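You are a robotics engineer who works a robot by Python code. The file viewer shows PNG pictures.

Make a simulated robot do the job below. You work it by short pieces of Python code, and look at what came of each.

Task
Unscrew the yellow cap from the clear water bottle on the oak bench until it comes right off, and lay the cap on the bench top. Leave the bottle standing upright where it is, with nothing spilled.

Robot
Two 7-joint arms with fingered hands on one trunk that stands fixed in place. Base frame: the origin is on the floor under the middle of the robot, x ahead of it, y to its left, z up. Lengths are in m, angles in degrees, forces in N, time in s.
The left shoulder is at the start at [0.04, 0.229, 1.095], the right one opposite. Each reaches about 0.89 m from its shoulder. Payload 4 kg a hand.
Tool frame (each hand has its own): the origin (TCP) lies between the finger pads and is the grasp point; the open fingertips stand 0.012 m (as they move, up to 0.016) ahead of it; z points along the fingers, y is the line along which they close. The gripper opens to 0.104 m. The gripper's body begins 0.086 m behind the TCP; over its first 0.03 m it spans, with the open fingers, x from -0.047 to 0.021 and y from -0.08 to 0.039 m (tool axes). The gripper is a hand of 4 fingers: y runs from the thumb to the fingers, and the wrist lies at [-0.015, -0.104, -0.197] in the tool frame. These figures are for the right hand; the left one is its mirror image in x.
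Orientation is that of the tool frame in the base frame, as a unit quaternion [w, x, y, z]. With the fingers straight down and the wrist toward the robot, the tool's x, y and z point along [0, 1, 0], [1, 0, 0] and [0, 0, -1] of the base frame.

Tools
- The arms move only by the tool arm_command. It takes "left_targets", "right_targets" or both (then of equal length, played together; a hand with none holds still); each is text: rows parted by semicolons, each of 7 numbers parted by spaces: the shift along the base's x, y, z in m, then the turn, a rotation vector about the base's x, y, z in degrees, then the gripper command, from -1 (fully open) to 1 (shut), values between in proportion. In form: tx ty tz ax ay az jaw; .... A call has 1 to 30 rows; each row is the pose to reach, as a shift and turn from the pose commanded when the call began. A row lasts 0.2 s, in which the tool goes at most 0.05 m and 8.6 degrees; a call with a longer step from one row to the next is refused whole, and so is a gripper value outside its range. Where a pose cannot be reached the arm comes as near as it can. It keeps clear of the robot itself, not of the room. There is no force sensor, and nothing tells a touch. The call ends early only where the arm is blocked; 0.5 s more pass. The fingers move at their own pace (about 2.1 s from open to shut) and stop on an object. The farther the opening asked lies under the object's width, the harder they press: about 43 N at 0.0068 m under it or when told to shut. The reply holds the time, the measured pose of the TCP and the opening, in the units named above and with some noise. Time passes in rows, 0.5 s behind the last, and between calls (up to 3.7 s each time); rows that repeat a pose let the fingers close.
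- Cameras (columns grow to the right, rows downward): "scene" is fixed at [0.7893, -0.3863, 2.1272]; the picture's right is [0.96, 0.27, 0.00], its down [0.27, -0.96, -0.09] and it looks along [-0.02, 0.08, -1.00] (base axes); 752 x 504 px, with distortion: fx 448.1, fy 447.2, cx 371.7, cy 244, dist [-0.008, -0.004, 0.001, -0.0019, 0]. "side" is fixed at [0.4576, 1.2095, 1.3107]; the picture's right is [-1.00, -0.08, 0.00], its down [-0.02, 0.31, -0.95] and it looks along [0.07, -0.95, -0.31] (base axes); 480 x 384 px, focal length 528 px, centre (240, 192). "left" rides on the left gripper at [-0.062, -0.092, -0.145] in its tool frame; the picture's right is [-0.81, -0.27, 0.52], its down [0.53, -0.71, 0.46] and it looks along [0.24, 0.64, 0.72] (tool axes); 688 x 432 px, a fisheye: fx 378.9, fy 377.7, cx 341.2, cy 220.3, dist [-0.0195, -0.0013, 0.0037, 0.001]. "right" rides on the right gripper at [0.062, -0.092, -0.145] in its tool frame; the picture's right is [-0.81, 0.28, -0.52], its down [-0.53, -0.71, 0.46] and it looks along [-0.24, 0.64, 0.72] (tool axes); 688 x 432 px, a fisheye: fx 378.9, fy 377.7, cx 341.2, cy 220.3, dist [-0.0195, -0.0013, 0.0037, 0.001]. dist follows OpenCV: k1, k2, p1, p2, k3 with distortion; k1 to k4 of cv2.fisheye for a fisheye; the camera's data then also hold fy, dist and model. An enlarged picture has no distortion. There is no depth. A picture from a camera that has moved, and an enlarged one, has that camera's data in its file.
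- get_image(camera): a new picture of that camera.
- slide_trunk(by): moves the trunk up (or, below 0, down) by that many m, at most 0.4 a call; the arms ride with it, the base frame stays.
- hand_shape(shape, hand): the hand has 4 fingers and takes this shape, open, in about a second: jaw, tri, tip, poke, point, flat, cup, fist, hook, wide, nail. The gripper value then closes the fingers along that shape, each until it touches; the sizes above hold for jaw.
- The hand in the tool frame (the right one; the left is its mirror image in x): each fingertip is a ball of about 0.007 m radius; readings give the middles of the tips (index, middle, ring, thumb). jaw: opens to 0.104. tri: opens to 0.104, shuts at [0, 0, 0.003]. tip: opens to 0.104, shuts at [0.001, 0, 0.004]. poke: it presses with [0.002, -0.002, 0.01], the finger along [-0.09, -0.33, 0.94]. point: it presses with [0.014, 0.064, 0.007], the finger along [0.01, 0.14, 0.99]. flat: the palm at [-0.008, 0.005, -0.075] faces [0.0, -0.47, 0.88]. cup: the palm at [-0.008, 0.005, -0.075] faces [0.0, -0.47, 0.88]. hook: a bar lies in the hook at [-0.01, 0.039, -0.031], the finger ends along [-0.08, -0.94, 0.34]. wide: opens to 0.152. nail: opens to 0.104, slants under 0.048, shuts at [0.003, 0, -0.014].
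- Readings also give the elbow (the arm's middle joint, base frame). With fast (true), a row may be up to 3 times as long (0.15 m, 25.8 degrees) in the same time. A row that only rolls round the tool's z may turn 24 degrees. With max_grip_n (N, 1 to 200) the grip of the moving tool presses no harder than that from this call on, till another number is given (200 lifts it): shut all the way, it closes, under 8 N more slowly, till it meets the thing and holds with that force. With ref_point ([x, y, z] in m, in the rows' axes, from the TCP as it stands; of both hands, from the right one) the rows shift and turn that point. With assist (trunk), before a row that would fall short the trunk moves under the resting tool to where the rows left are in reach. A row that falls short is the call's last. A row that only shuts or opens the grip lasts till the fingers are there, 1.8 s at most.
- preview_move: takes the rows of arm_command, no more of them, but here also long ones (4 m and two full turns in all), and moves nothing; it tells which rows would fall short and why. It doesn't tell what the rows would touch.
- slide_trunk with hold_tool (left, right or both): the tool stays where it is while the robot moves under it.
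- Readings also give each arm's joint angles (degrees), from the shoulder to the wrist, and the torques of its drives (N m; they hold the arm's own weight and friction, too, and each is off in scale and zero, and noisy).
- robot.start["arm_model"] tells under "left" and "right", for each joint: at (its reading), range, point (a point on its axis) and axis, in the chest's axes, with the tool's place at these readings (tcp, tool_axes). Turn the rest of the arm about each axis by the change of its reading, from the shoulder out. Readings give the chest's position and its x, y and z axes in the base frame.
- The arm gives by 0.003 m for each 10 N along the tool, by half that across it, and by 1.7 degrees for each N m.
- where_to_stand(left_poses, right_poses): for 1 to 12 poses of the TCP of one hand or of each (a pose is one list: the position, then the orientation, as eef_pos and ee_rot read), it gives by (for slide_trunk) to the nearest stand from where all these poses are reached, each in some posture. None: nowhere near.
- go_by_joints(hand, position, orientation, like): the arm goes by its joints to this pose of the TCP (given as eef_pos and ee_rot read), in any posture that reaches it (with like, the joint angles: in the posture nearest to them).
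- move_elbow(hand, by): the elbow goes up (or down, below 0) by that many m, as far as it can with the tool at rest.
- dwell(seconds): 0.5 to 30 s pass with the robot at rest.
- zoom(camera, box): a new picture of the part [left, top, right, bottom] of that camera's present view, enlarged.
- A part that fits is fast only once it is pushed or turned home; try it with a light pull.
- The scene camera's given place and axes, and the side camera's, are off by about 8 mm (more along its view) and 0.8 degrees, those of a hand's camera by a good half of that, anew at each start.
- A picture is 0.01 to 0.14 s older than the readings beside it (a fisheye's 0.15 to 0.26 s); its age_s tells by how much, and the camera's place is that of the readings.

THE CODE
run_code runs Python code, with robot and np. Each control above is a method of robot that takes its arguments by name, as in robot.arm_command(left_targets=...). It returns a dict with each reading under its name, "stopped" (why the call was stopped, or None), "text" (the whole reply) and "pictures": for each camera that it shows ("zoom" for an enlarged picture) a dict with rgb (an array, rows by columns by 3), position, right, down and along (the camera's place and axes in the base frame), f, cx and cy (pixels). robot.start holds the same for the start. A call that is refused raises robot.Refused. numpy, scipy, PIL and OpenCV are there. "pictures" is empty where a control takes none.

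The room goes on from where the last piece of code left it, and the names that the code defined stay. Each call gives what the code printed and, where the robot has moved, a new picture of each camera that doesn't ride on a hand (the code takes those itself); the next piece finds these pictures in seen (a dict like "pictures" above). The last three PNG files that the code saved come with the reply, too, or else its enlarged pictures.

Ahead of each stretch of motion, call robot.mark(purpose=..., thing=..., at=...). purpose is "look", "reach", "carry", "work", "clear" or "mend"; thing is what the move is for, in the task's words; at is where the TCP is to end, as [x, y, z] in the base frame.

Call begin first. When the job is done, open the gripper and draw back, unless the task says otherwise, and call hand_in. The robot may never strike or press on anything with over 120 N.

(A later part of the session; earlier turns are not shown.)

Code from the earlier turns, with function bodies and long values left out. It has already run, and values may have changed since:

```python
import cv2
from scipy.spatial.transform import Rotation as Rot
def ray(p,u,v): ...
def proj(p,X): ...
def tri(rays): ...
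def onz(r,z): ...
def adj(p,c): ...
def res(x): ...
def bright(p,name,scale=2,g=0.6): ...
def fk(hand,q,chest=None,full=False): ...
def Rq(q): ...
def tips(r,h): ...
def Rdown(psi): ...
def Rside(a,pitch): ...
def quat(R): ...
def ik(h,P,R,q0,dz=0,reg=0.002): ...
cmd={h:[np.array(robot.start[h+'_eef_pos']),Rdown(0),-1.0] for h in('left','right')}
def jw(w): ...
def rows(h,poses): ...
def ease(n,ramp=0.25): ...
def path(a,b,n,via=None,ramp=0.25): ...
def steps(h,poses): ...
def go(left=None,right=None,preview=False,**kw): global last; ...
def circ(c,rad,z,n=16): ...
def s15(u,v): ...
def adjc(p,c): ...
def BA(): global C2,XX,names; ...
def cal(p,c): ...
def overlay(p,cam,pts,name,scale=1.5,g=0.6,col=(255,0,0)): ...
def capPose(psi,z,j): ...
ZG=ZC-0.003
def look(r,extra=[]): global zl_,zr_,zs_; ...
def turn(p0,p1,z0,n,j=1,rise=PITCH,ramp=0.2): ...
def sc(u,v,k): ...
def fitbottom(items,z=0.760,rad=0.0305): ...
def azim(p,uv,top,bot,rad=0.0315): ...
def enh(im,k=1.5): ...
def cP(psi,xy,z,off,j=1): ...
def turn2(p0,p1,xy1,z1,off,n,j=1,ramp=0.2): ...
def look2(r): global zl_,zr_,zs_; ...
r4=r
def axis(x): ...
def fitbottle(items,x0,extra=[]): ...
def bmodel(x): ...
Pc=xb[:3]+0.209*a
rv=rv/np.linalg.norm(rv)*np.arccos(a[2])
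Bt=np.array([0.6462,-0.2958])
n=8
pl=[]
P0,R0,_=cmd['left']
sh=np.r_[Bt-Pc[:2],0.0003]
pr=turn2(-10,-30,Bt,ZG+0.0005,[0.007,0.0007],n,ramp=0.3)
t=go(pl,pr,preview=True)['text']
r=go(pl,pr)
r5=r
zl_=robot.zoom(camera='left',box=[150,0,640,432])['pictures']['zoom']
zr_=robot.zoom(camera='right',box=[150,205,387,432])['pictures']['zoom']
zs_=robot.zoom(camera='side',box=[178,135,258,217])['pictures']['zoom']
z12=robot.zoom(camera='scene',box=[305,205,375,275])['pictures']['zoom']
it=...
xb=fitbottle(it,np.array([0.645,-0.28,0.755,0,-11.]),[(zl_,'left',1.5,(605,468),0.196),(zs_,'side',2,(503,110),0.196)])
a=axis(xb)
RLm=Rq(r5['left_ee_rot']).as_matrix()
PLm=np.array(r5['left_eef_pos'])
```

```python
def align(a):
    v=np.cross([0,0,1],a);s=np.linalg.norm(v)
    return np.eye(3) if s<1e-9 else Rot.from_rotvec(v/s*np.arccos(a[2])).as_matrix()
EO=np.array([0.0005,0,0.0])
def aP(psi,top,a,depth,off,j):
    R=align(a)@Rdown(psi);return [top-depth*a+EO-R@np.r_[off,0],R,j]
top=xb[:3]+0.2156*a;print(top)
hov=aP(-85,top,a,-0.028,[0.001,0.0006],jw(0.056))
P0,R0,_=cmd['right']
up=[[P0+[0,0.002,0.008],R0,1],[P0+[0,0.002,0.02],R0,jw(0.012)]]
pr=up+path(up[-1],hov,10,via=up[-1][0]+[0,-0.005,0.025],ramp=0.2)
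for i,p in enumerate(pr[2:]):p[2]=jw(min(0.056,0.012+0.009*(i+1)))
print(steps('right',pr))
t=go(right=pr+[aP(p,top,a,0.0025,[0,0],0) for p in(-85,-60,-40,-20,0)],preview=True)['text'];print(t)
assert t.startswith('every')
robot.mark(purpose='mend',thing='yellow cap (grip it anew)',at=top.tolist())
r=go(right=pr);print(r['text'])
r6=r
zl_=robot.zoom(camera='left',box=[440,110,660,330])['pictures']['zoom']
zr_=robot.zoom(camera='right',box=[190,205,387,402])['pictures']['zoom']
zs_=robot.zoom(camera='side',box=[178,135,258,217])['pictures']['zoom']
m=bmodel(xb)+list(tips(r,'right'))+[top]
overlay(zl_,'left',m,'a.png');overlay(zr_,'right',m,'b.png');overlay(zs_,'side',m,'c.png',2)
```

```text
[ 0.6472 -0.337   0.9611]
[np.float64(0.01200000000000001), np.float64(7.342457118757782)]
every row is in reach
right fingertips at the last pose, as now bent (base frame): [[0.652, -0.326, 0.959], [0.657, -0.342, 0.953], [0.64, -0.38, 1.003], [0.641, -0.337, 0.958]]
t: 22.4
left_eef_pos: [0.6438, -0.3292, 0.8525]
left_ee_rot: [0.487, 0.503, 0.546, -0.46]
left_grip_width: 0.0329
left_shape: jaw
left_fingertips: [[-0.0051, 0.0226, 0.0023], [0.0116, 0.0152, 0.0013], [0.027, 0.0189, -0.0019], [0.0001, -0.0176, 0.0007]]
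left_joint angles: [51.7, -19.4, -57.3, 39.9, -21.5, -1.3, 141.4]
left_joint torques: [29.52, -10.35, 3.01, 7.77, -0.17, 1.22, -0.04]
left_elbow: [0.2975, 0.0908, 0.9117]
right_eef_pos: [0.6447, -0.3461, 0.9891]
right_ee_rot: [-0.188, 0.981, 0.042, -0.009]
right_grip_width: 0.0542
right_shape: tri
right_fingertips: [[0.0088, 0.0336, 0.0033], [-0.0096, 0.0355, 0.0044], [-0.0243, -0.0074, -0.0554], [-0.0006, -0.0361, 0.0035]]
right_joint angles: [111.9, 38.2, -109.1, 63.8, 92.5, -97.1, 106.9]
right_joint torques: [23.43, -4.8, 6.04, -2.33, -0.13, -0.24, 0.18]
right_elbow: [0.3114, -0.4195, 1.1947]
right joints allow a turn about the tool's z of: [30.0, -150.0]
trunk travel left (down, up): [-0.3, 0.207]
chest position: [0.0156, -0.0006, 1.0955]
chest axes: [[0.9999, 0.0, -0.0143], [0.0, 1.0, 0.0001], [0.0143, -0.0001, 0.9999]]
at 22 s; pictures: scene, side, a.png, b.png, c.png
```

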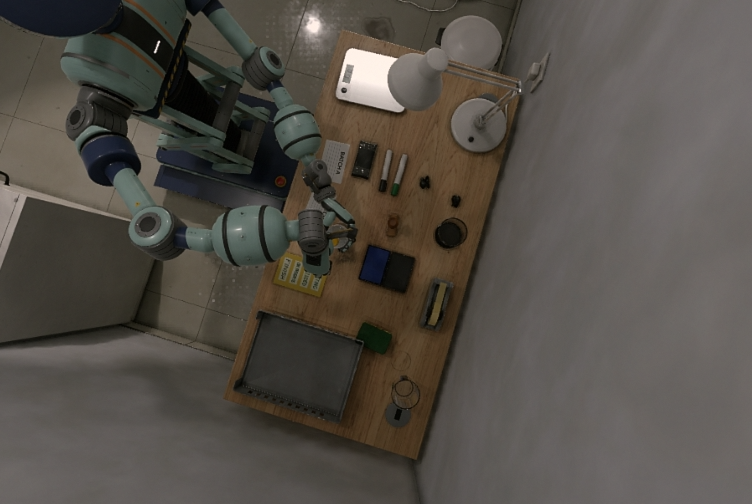

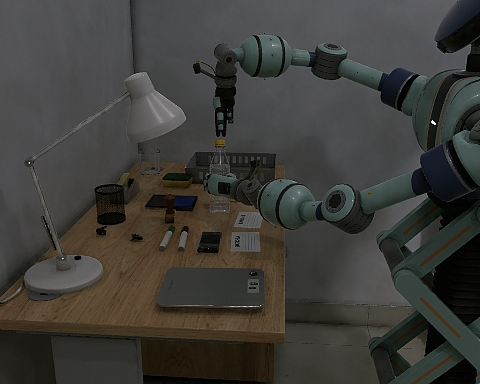

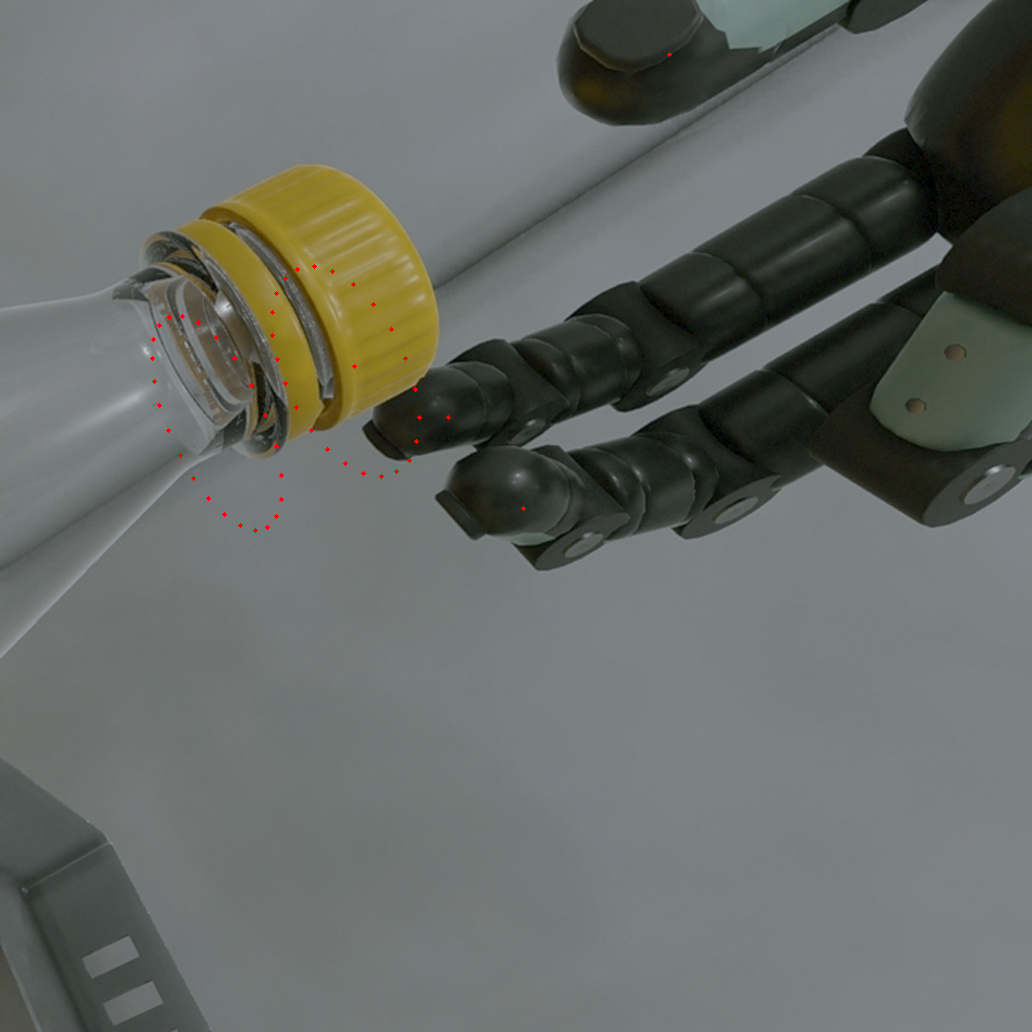

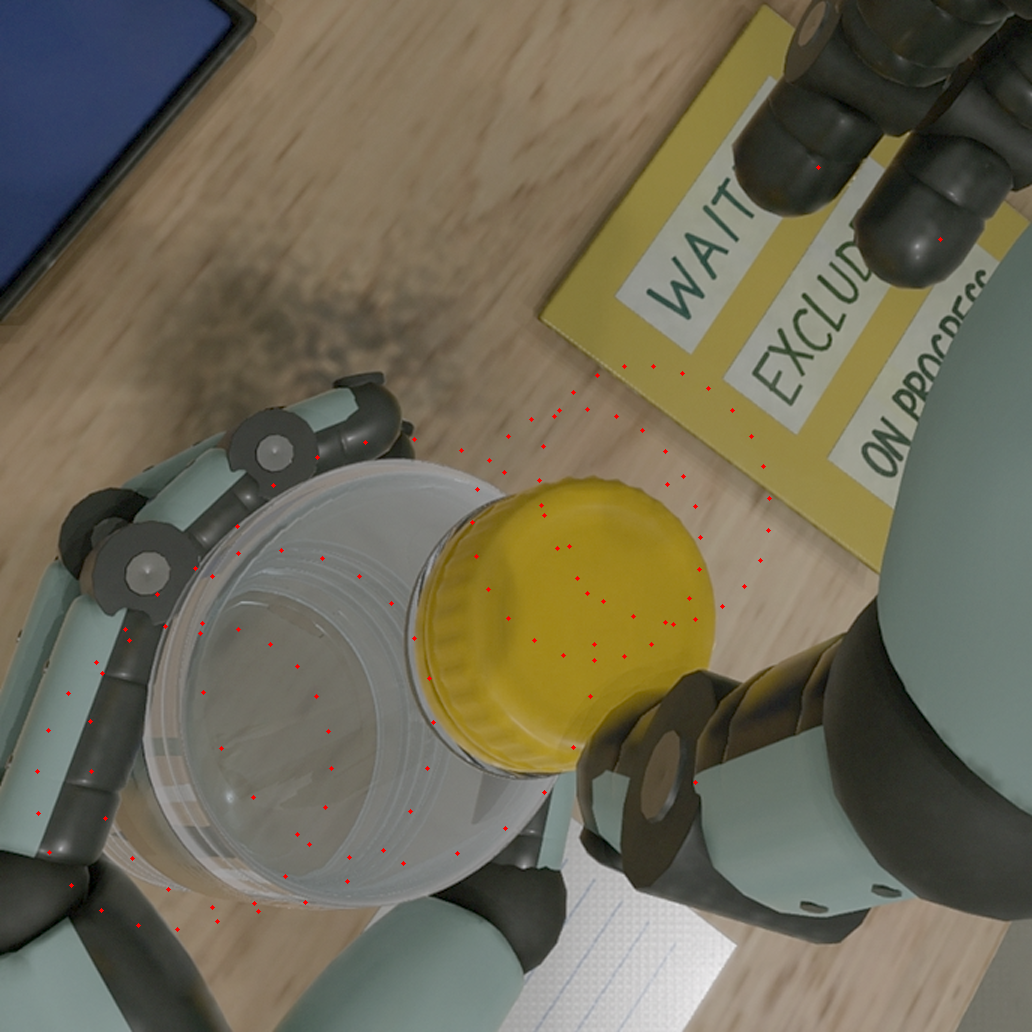

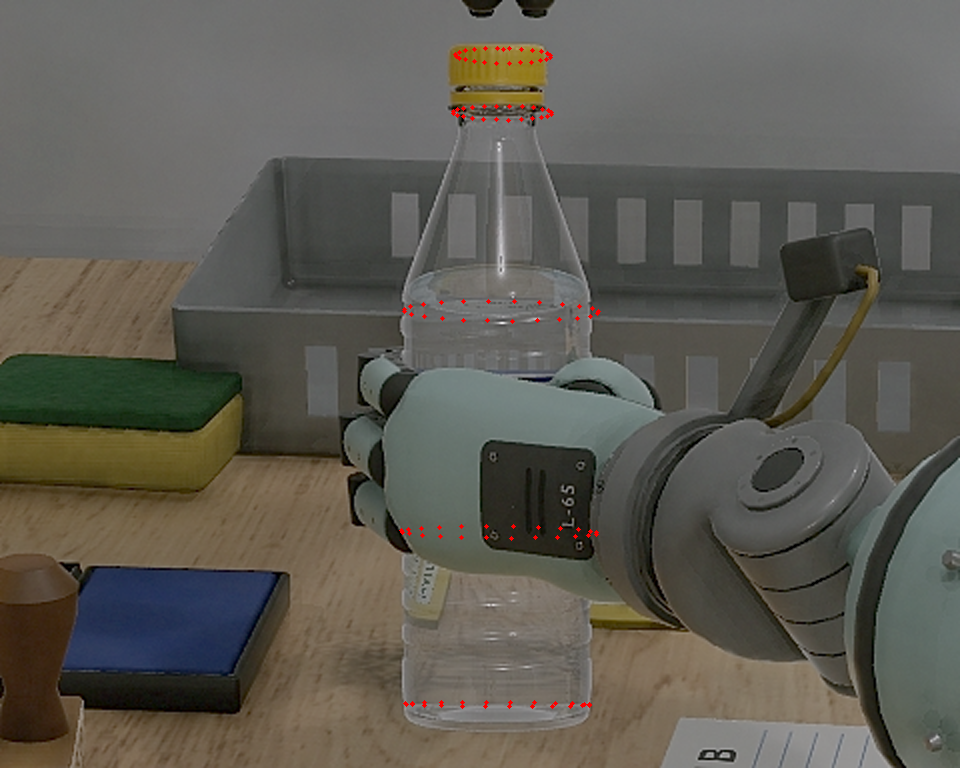

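```python
HP=np.array([-0.02,0,0.002,0.005,0.012,0.136,0.190,0.1945,0.196,0.1975,0.2135,0.2156,0.24])
it=[(zl_,'left',1.5,[(30,306),(90,298),(140,515),(40,615),(260,184),(400,400)]),
(zs_,'side',2,[(402,700),(592,700),(401,610),(592,610),(403,325),(591,325),(436,200),(561,200),(500,730),(449,65),(547,65)]),
(zr_,'right',1.5,[(390,459),(250,512),(147,715),(300,906),(460,882),(190,893),(115,850)])]
xb=fitbottle(it,xb,[(zl_,'left',1.5,(214,345),0.196),(zs_,'side',2,(497,107),0.196),(zr_,'right',1.5,(602,612),0.2156)])
a=axis(xb);top=xb[:3]+0.2156*a;print(top)
m=bmodel(xb)+list(tips(r,'right'))+[top]
overlay(zl_,'left',m,'a.png');overlay(zr_,'right',m,'b.png')
print('right err',np.array(r['right_eef_pos'])-cmd['right'][0])
RLm=Rq(r['left_ee_rot']).as_matrix();PLm=np.array(r['left_eef_pos'])
for h in(0.07,0.085,0.1,0.115):print(h,(xb[:3]+h*a-PLm)@RLm)
```

```text
foot [ 0.6425 -0.2681  0.7559] lean x,y [  1.2076 -14.133 ] cap mid [ 0.6468 -0.3191  0.9586] lowest 0.7495769603212507 res [ -1.2  -1.4  -1.8  -1.6   0.7   0.9   0.7   0.1  -0.2  -1.2  -1.1  -1.5  -1.1  -0.4   0.3   0.1   0.5   0.1   0.5 -16.6   0.9  -0.2   0.8  -1.6
  -1.3  -1.    0.3  -1.5  -0.2   0.2  -0.4   0.2   0.1]
[ 0.647  -0.3207  0.965 ]
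right err [-0.0027  0.0007  0.0017]
0.07 [ 0.033   0.0036 -0.0408]
0.085 [ 0.0181  0.0035 -0.0386]
0.1 [ 0.0033  0.0034 -0.0364]
0.115 [-0.0115  0.0032 -0.0343]
at 22 s; pictures: a.png, b.png
```

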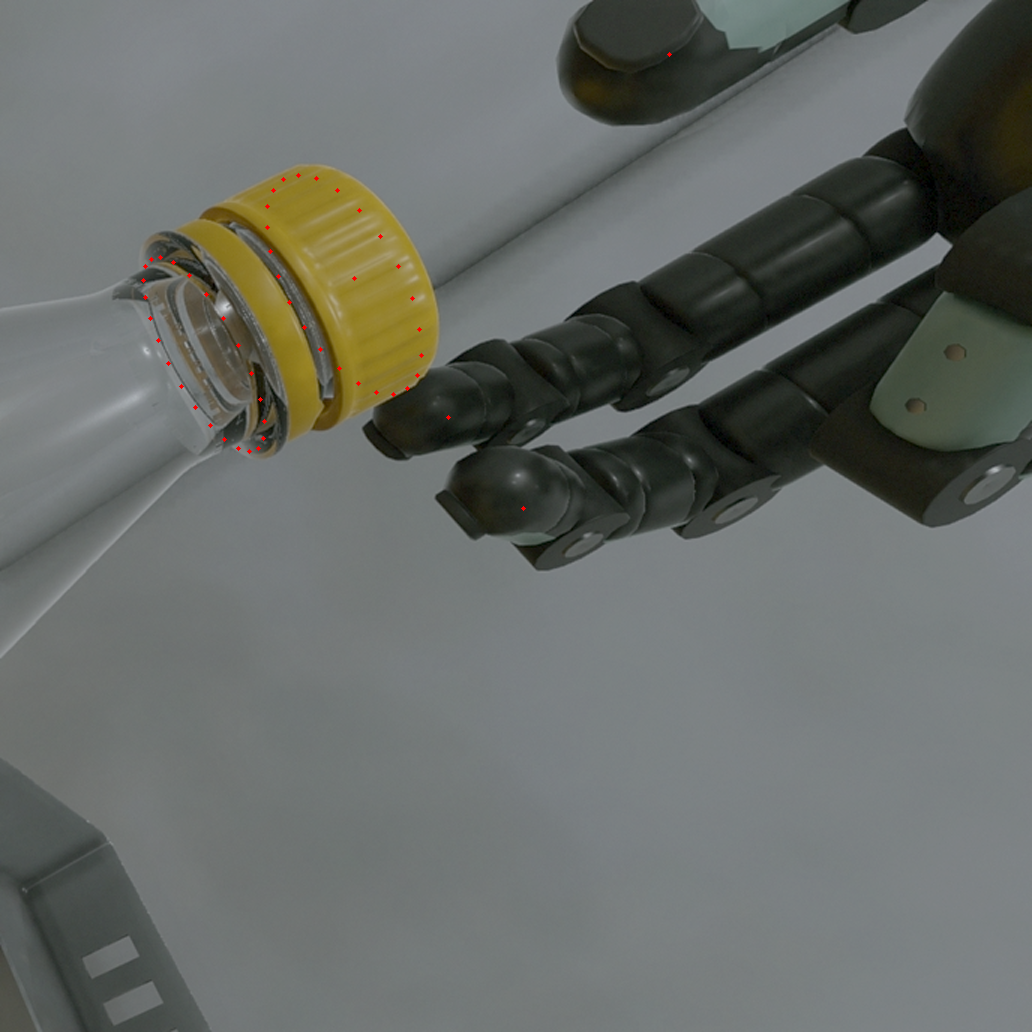

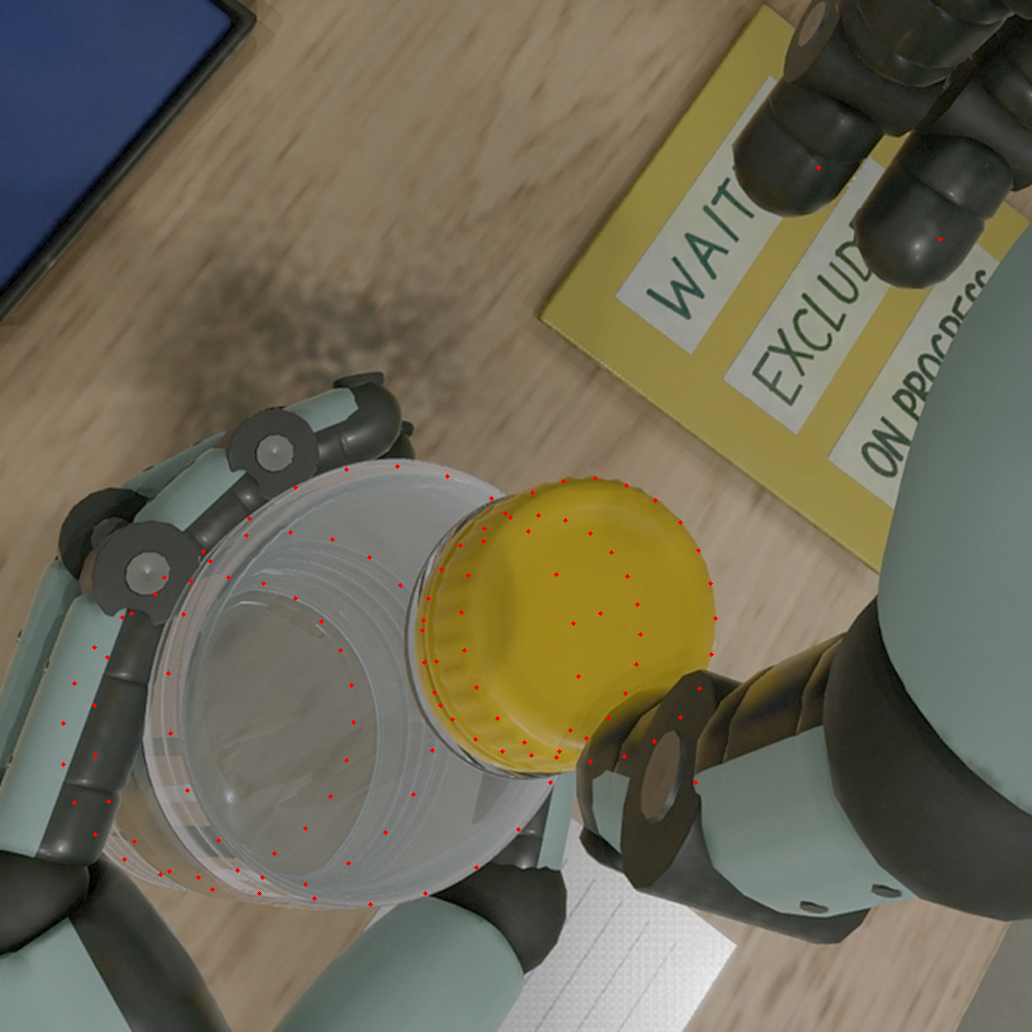

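```python
EO=np.array([0.002,-0.0006,-0.0007])
top=top+[0,0,0.0005]
g=aP(-85,top,a,0.0028,[0.0,0.0006],jw(0.048))
pr=path(cmd['right'],g,6,via=g[0]+0.028*a,ramp=0.35)
pr+=[[g[0],g[1],jw(0.042)],[g[0],g[1],1]]
for p in pr[:6]: print(np.round((p[0]-top)@align(a)*1000,1))
robot.mark(purpose='reach',thing='yellow cap',at=g[0].tolist())
r=go(right=pr,max_grip_n=200);print(r['text'])
def look3(r,box=[440,90,640,290]):
    global zl_,zr_,zs_
    zl_=robot.zoom(camera='left',box=box)['pictures']['zoom']
    zr_=robot.zoom(camera='right',box=[170,215,387,432])['pictures']['zoom']
    zs_=robot.zoom(camera='side',box=[178,135,258,217])['pictures']['zoom']
    bright(zl_,'a.png',1.5);bright(zr_,'b.png',1.5);bright(zs_,'c.png')
    for h in('left','right'):
        print(h,'err',np.degrees((Rq(r[h+'_ee_rot'])*Rot.from_matrix(cmd[h][1]).inv()).as_rotvec()),np.array(r[h+'_eef_pos'])-cmd[h][0])
look3(r)
```

```text
[  0.1 -17.6  27.2]
[  0.8 -11.5  24.7]
[ 1.4 -5.1 18.4]
[ 1.8 -1.3  8.9]
[ 2.  -0.2  0. ]
[ 2.  -0.1 -3.3]
t: 26.2
left_eef_pos: [0.6434, -0.3282, 0.8536]
left_ee_rot: [0.488, 0.504, 0.544, -0.46]
left_grip_width: 0.0329
left_shape: jaw
left_fingertips: [[-0.005, 0.0214, 0.0016], [0.0116, 0.0152, 0.0013], [0.0269, 0.0183, -0.0023], [0.0001, -0.0176, 0.0007]]
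left_joint angles: [51.6, -19.3, -57.0, 40.1, -21.7, -1.2, 141.2]
left_joint torques: [29.08, -9.4, 2.7, 6.96, -0.13, 0.67, 0.03]
left_elbow: [0.298, 0.0905, 0.9122]
right_eef_pos: [0.6476, -0.3212, 0.9638]
right_ee_rot: [-0.126, 0.991, 0.044, -0.005]
right_grip_width: 0.0189
right_shape: tri
right_fingertips: [[0.0083, 0.0131, 0.003], [-0.0074, 0.017, 0.0028], [-0.0251, -0.0072, -0.0607], [0.0003, -0.0215, 0.002]]
right_joint angles: [110.5, 35.0, -111.0, 68.6, 87.8, -96.9, 114.3]
right_joint torques: [24.36, -4.66, 6.58, -2.38, 0.01, -0.78, 0.05]
right_elbow: [0.3237, -0.4061, 1.1898]
right joints allow a turn about the tool's z of: [30.0, -170.0]
trunk travel left (down, up): [-0.3, 0.207]
chest position: [0.0157, -0.0006, 1.0955]
chest axes: [[0.9999, 0.0, -0.0143], [0.0, 1.0, 0.0002], [0.0143, -0.0002, 0.9999]]
left err [-0.482  -0.3582  0.0312] [-0.0015  0.001   0.0022]
right err [0.3087 0.0122 0.0828] [-0.0012 -0.0012  0.0016]
at 26 s; pictures: scene, side, a.png, b.png, c.png
```

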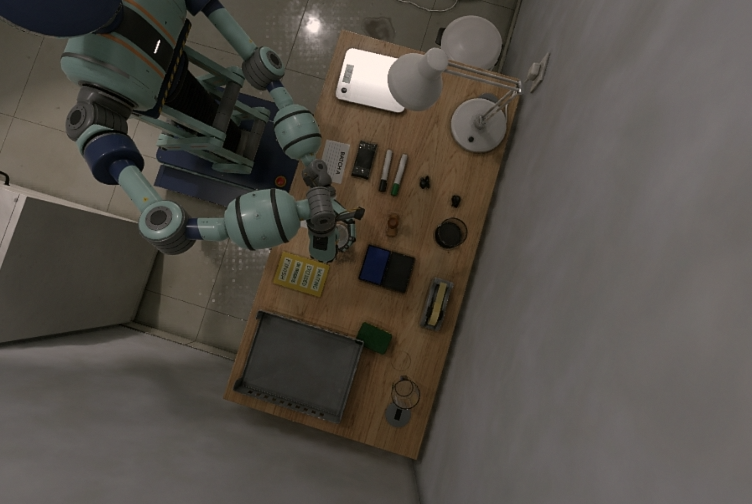

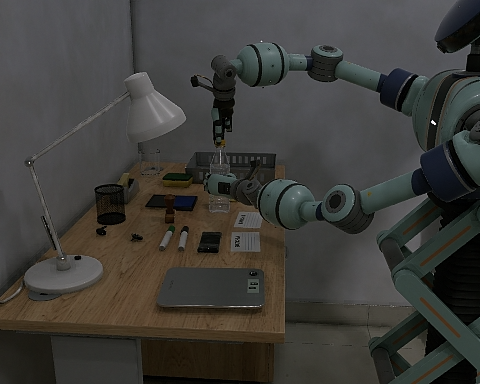

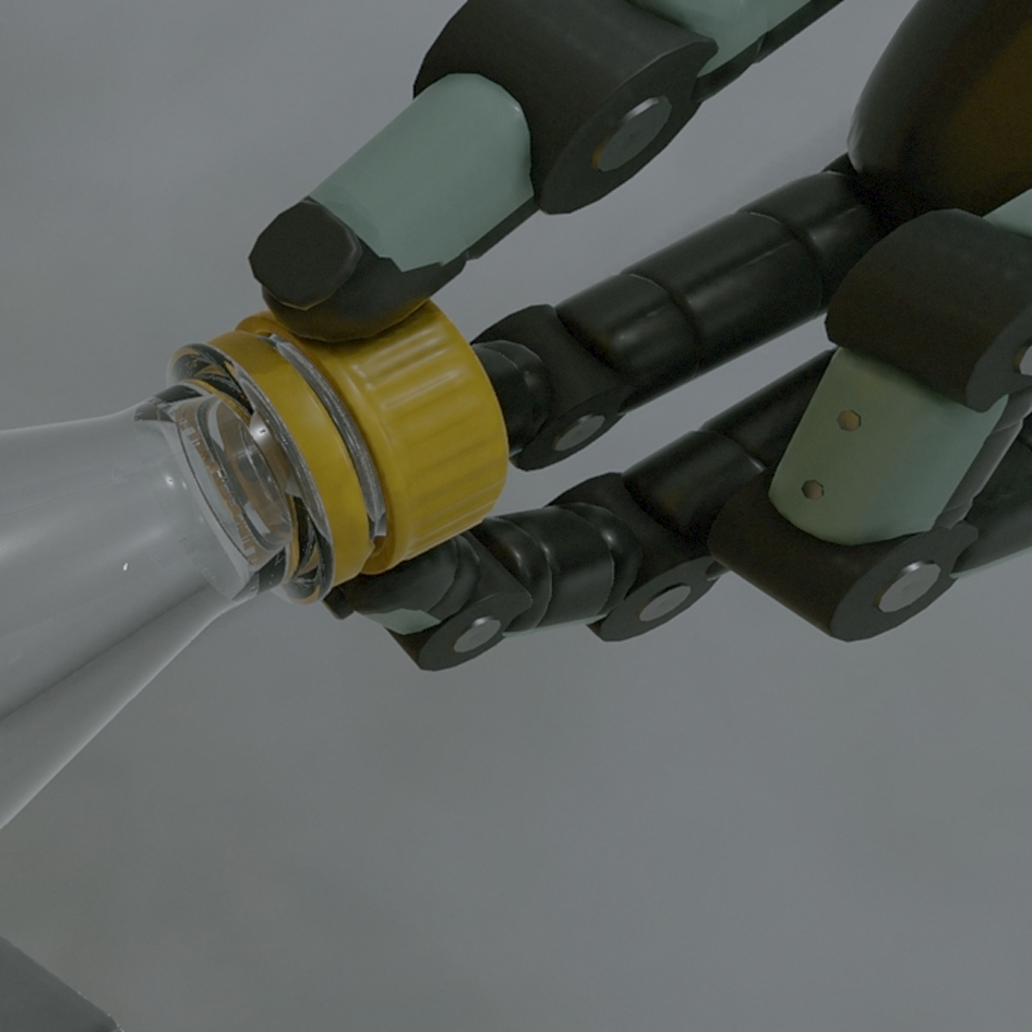

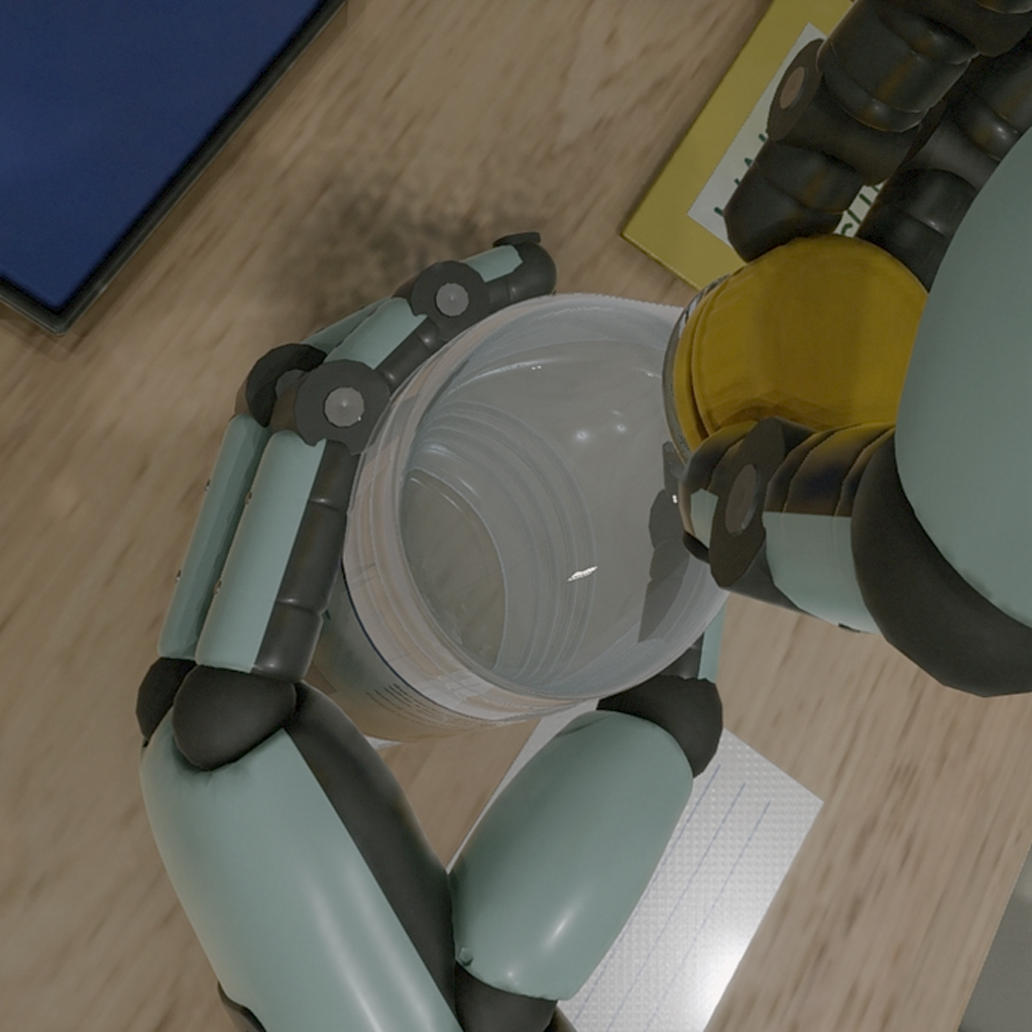

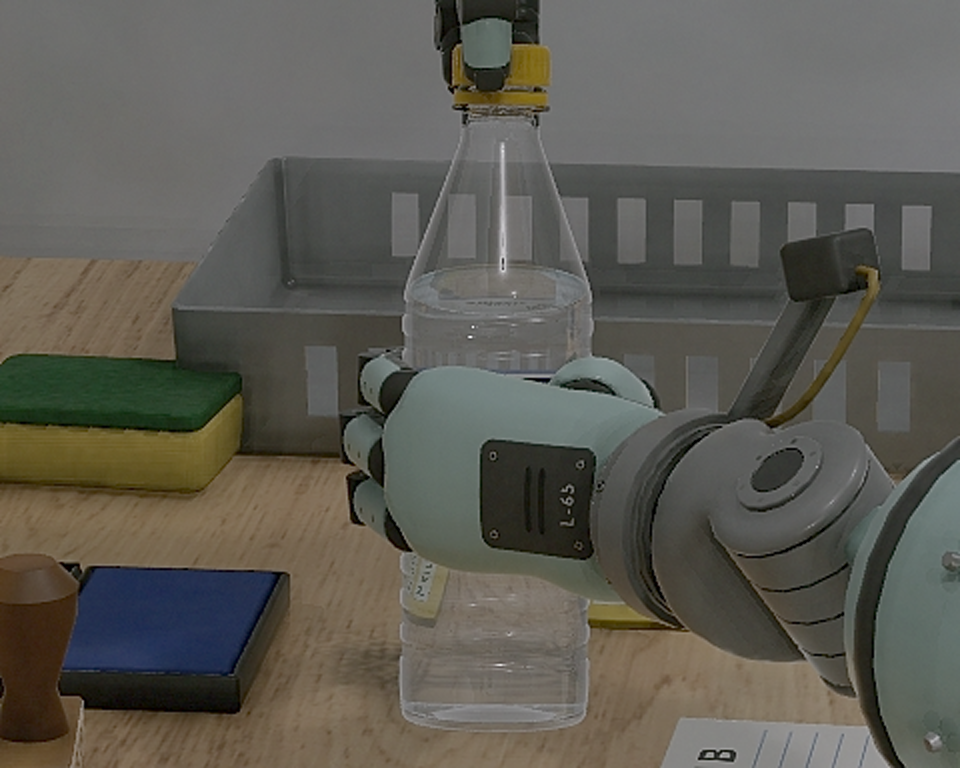

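```python
r7=r;keep7=(zl_,zr_,zs_)
P,R,_=cmd['right'];off0=np.array([-0.0005,-0.002]);c0=P+R@np.r_[off0,0]
def turn3(p0,p1,c0,c1,a0,a1,off0,off1,n,j=1,ramp=0.2):
    out=[]
    for s in ease(n,ramp):
        aa=a0+(a1-a0)*s;aa=aa/np.linalg.norm(aa)
        R=align(aa)@Rdown(p0+(p1-p0)*s);o=np.array(off0)+(np.array(off1)-off0)*s
        out.append([c0+(c1-c0)*s-R@np.r_[o,0],R,j])
    return out
off1=np.array([0.003,-0.001])
pr=turn3(-85,-40,c0,c0+0.0002*a,a,a,off0,off1,7);print(steps('right',pr))
robot.mark(purpose='work',thing='yellow cap',at=pr[-1][0].tolist())
r=go(right=pr);print(r['text']);look3(r)
```

```text
[np.float64(0.00048360236008461476), np.float64(7.875000000000016)]
t: 28.2
left_eef_pos: [0.6437, -0.3277, 0.8541]
left_ee_rot: [0.492, 0.504, 0.546, -0.454]
left_grip_width: 0.0326
left_shape: jaw
left_fingertips: [[-0.0054, 0.0214, 0.0022], [0.0116, 0.0152, 0.0013], [0.0265, 0.0187, -0.0024], [0.0011, -0.0185, 0.001]]
left_joint angles: [51.2, -19.2, -56.5, 41.1, -22.2, -2.3, 140.6]
left_joint torques: [30.36, -8.88, 2.87, 5.86, 0.29, 0.79, 0.21]
left_elbow: [0.2969, 0.0931, 0.9067]
right_eef_pos: [0.647, -0.3195, 0.9631]
right_ee_rot: [-0.114, 0.9, 0.418, 0.041]
right_grip_width: 0.0156
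right_shape: tri
right_fingertips: [[0.0072, 0.0109, 0.0026], [-0.0105, 0.0129, 0.0022], [-0.0248, -0.0036, -0.0661], [0.012, -0.0166, 0.0004]]
right_joint angles: [112.7, 49.4, -109.9, 87.7, 79.0, -73.3, 83.1]
right_joint torques: [21.2, -4.47, 7.59, -1.36, 0.02, 0.04, -0.14]
right_elbow: [0.2679, -0.4708, 1.1784]
right joints allow a turn about the tool's z of: [80.0, -120.0]
trunk travel left (down, up): [-0.3, 0.207]
chest position: [0.0159, -0.0011, 1.0925]
chest axes: [[0.9999, 0.0, -0.0144], [0.0, 1.0, 0.0001], [0.0144, -0.0001, 0.9999]]
left err [-0.2316 -0.8451  0.6903] [-0.0012  0.0015  0.0027]
right err [-0.2694  0.1037 -0.1599] [-0.      0.0016  0.0009]
at 28 s; pictures: scene, side, a.png, b.png, c.png
```

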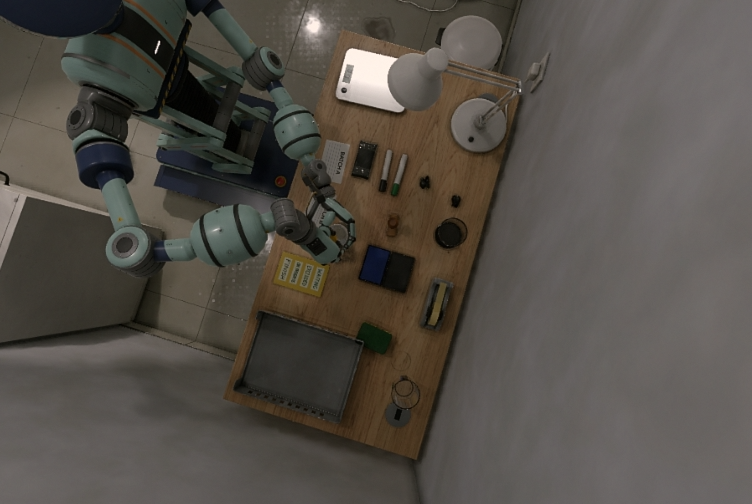

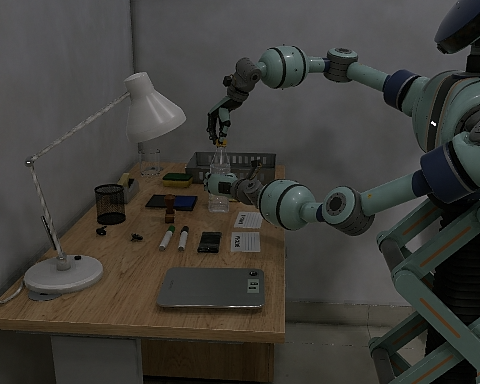

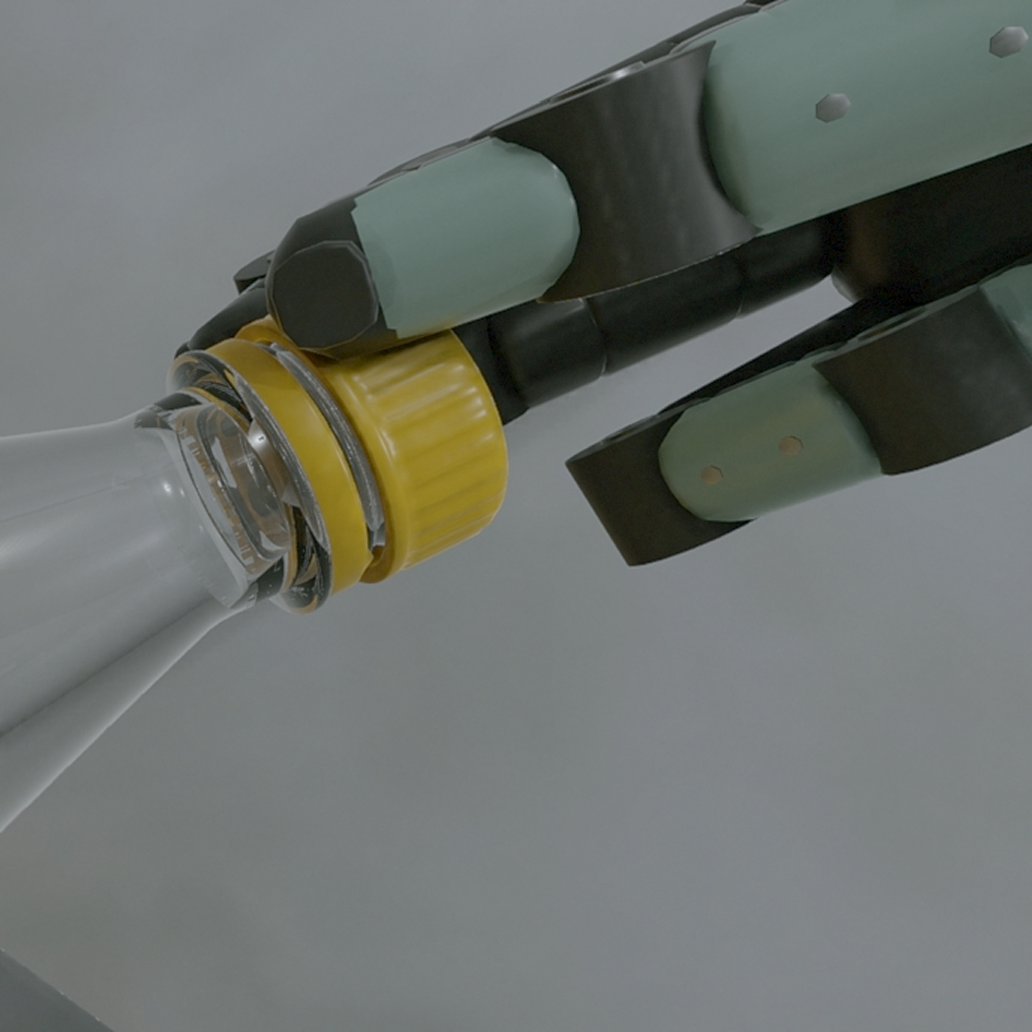

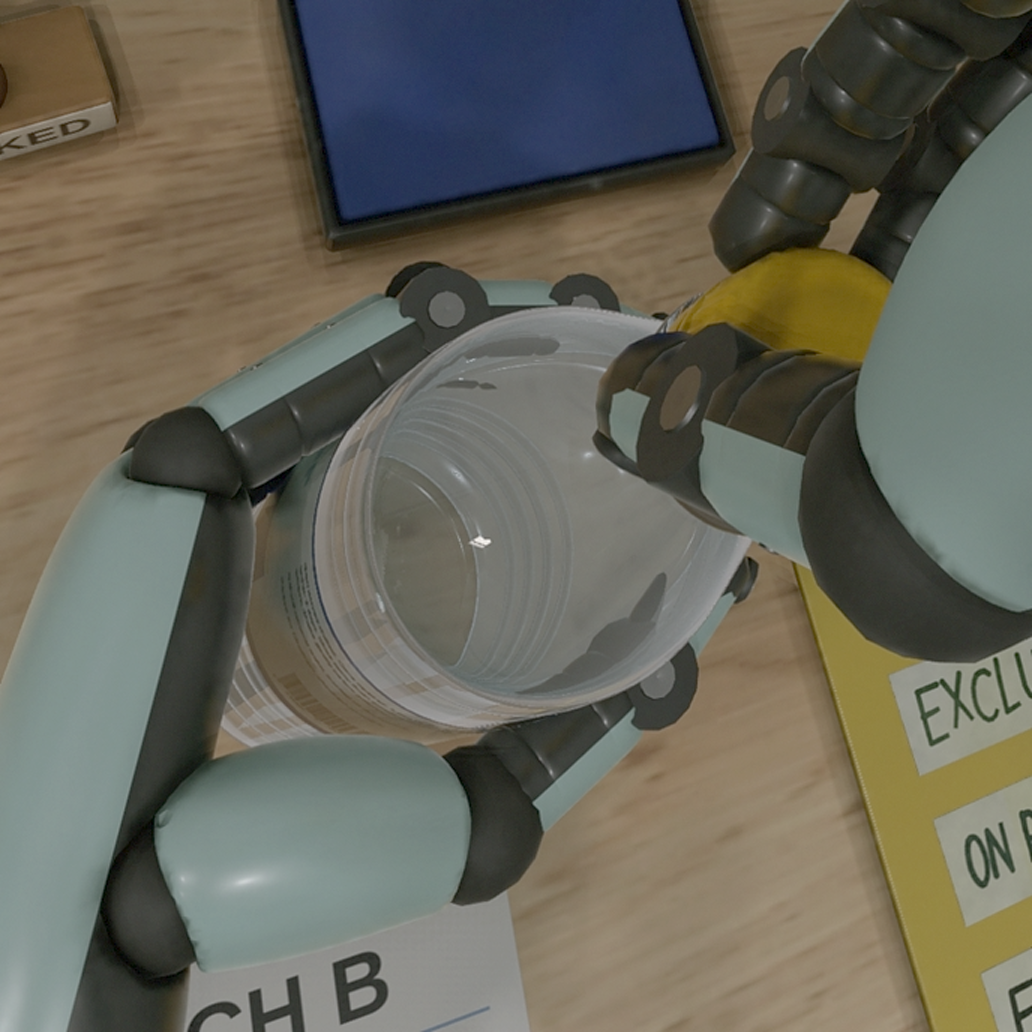

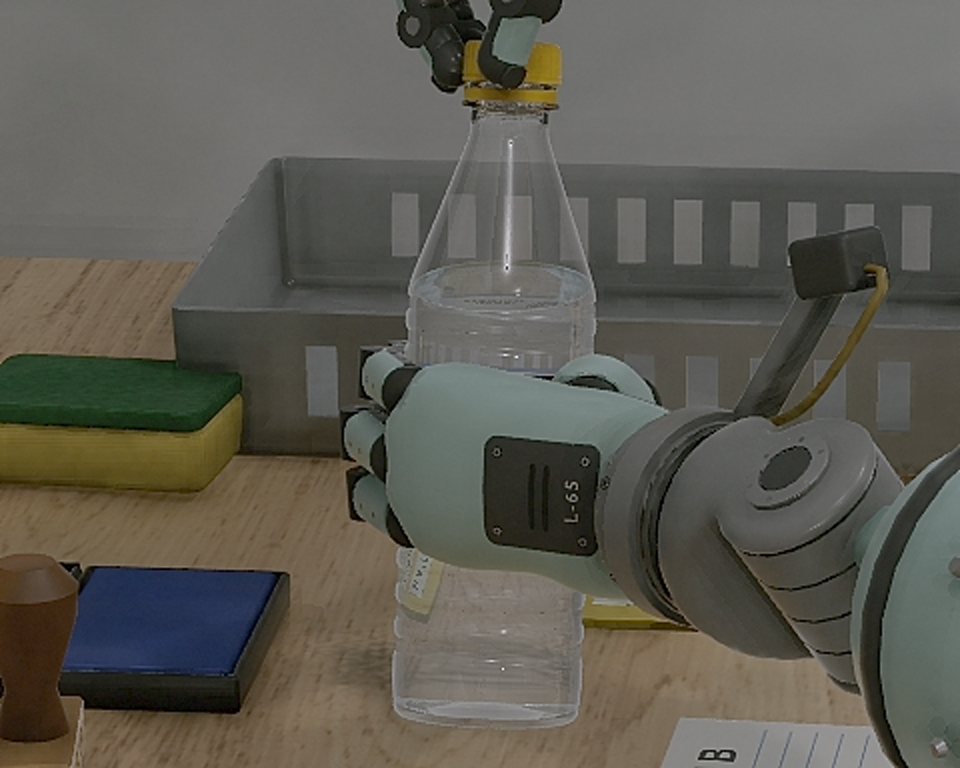

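```python
r8=r;keep8=(zl_,zr_,zs_)
A=keep7[0]['rgb'].astype(np.float32);Bm=zl_['rgb'].astype(np.float32)
def yel(im): return (im[...,0]+im[...,1])/2-im[...,2]
from scipy.ndimage import map_coordinates
def prof(im,p0,d,L):
    t=np.arange(0,L,0.25);return t,map_coordinates(cv2.GaussianBlur(yel(im),(0,0),0.7),[p0[1]+t*d[1],p0[0]+t*d[0]],order=1)
d=np.array([np.cos(np.radians(-22)),np.sin(np.radians(-22))])
for name,im,oy in(('before',A,0),('after',Bm,5)):
    for y in(290,305,320,335):
        t,v=prof(im,(185,y+oy),d,190);th=25
        i=np.where(np.diff((v>th).astype(int))!=0)[0]
        print(name,y,np.round(t[i],1))
zz=robot.zoom(camera='left',box=[465,140,555,220])['pictures']['zoom'];bright(zz,'a.png',1.5)
c=np.concatenate([keep7[0]['rgb'][180:420,100:360],zl_['rgb'][185:425,100:360]],1);bright({'rgb':c},'b.png',2.8)
```

```text
before 290 [  7.5  36.8  49.5 142.8]
before 305 [ 14.8  44.2  57.  149.8]
before 320 [ 21.5  50.2  64.  156. ]
before 335 [ 27.5  56.   69.8 160.8]
after 290 [  6.2  36.   47.8 141.8]
after 305 [ 13.5  43.   55.2 149.2]
after 320 [ 20.   49.5  62.  155.2]
after 335 [ 26.   55.   67.8 160.5]
at 28 s; pictures: a.png, b.png
```

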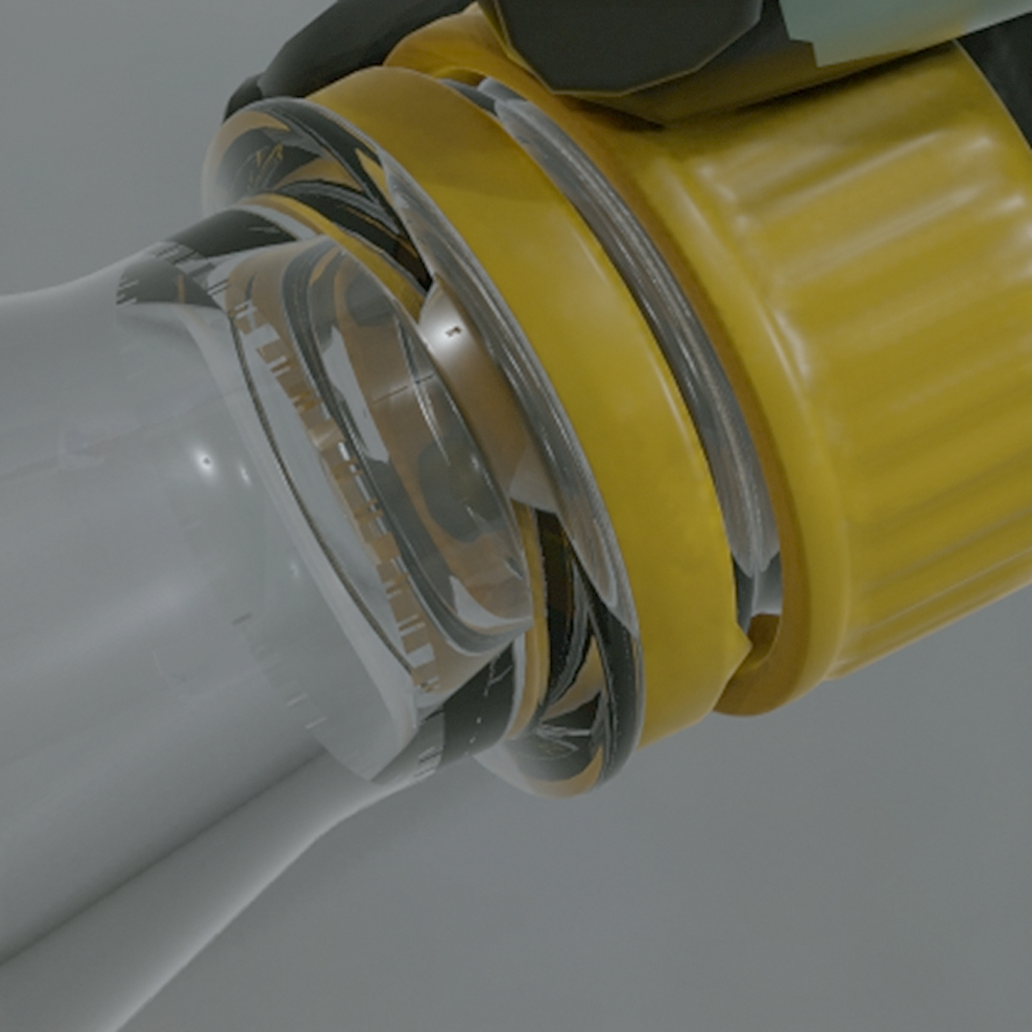

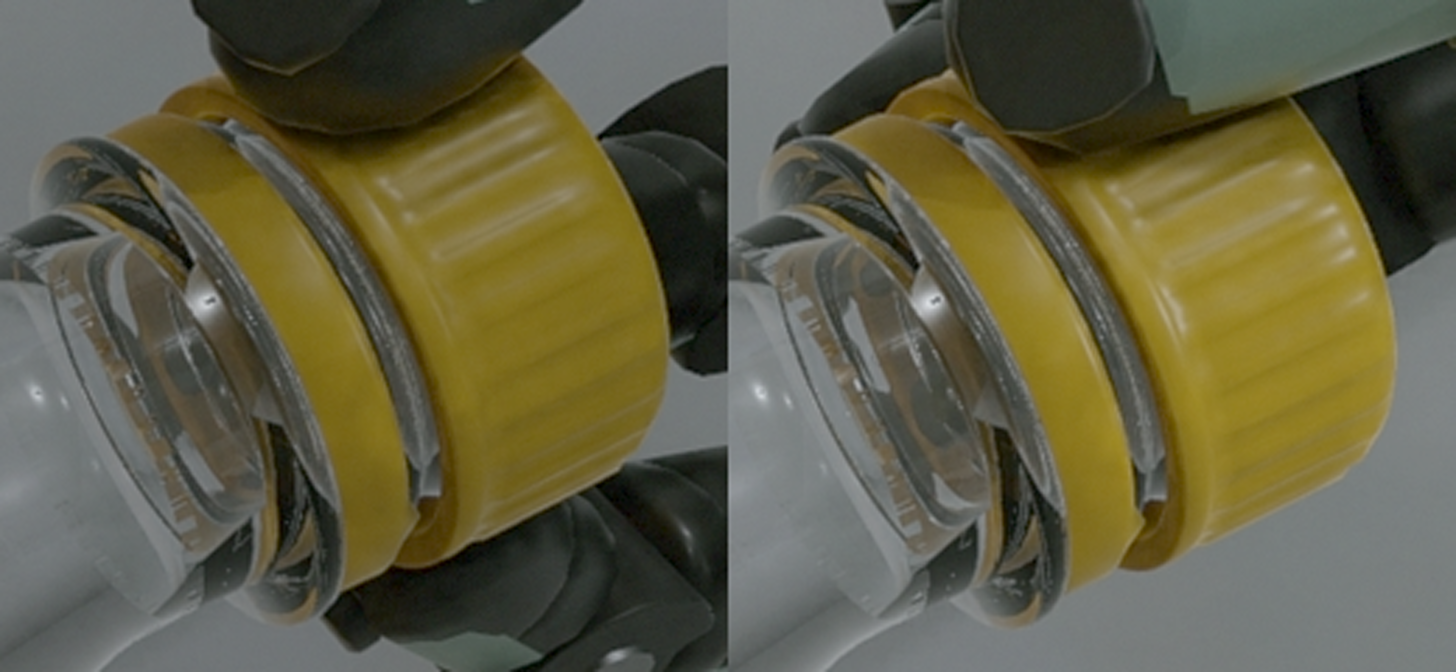

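```python
P,R,_=cmd['right']
c1=top-0.0033*a+EO
pr=[[P,R,jw(0.05)]]+turn3(-40,-92,P+R@np.r_[off1,0],c1,a,a,off1,np.array([0.005,0.0]),8,j=jw(0.05))
print(steps('right',pr))
robot.mark(purpose='mend',thing='yellow cap (grip it anew)',at=pr[-1][0].tolist())
r=go(right=pr);print(r['text']);look3(r)
m=bmodel(xb)[-48:]+list(tips(r,'right'))+[top]
overlay(zl_,'left',m,'a.png');overlay(zr_,'right',m,'b.png')
```

```text
[np.float64(0.0006334156860208181), np.float64(8.000000000000005)]
t: 31.7
left_eef_pos: [0.6434, -0.3293, 0.8517]
left_ee_rot: [0.487, 0.503, 0.547, -0.459]
left_grip_width: 0.0321
left_shape: jaw
left_fingertips: [[-0.0051, 0.0221, 0.0025], [0.0116, 0.0152, 0.0013], [0.0266, 0.0175, -0.0026], [0.0003, -0.0183, 0.0008]]
left_joint angles: [51.9, -19.2, -57.7, 40.2, -21.3, -1.7, 141.7]
left_joint torques: [30.2, -10.58, 2.27, 7.9, -0.18, 1.1, 0.01]
left_elbow: [0.2987, 0.0932, 0.912]
right_eef_pos: [0.6441, -0.3207, 0.9624]
right_ee_rot: [-0.123, 0.992, -0.018, -0.014]
right_grip_width: 0.0506
right_shape: tri
right_fingertips: [[0.0079, 0.0333, 0.0043], [-0.0085, 0.0323, 0.0043], [-0.0242, -0.0072, -0.0539], [-0.0001, -0.0331, 0.0026]]
right_joint angles: [111.1, 32.8, -113.2, 65.4, 91.3, -99.8, 119.0]
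right_joint torques: [24.97, -2.64, 5.9, -2.12, -0.31, -0.27, 0.1]
right_elbow: [0.3304, -0.3931, 1.1891]
right joints allow a turn about the tool's z of: [30.0, -180.0]
trunk travel left (down, up): [-0.3, 0.207]
chest position: [0.0159, -0.0013, 1.0928]
chest axes: [[0.9999, 0.0, -0.0143], [0.0, 1.0, 0.0004], [0.0143, -0.0004, 0.9999]]
left err [-0.2588 -0.1342  0.2703] [-0.0015 -0.0001  0.0003]
right err [ 0.0273  0.1866 -0.0562] [ 0.0002 -0.0004  0.0007]
at 32 s; pictures: scene, side, c.png, a.png, b.png
```

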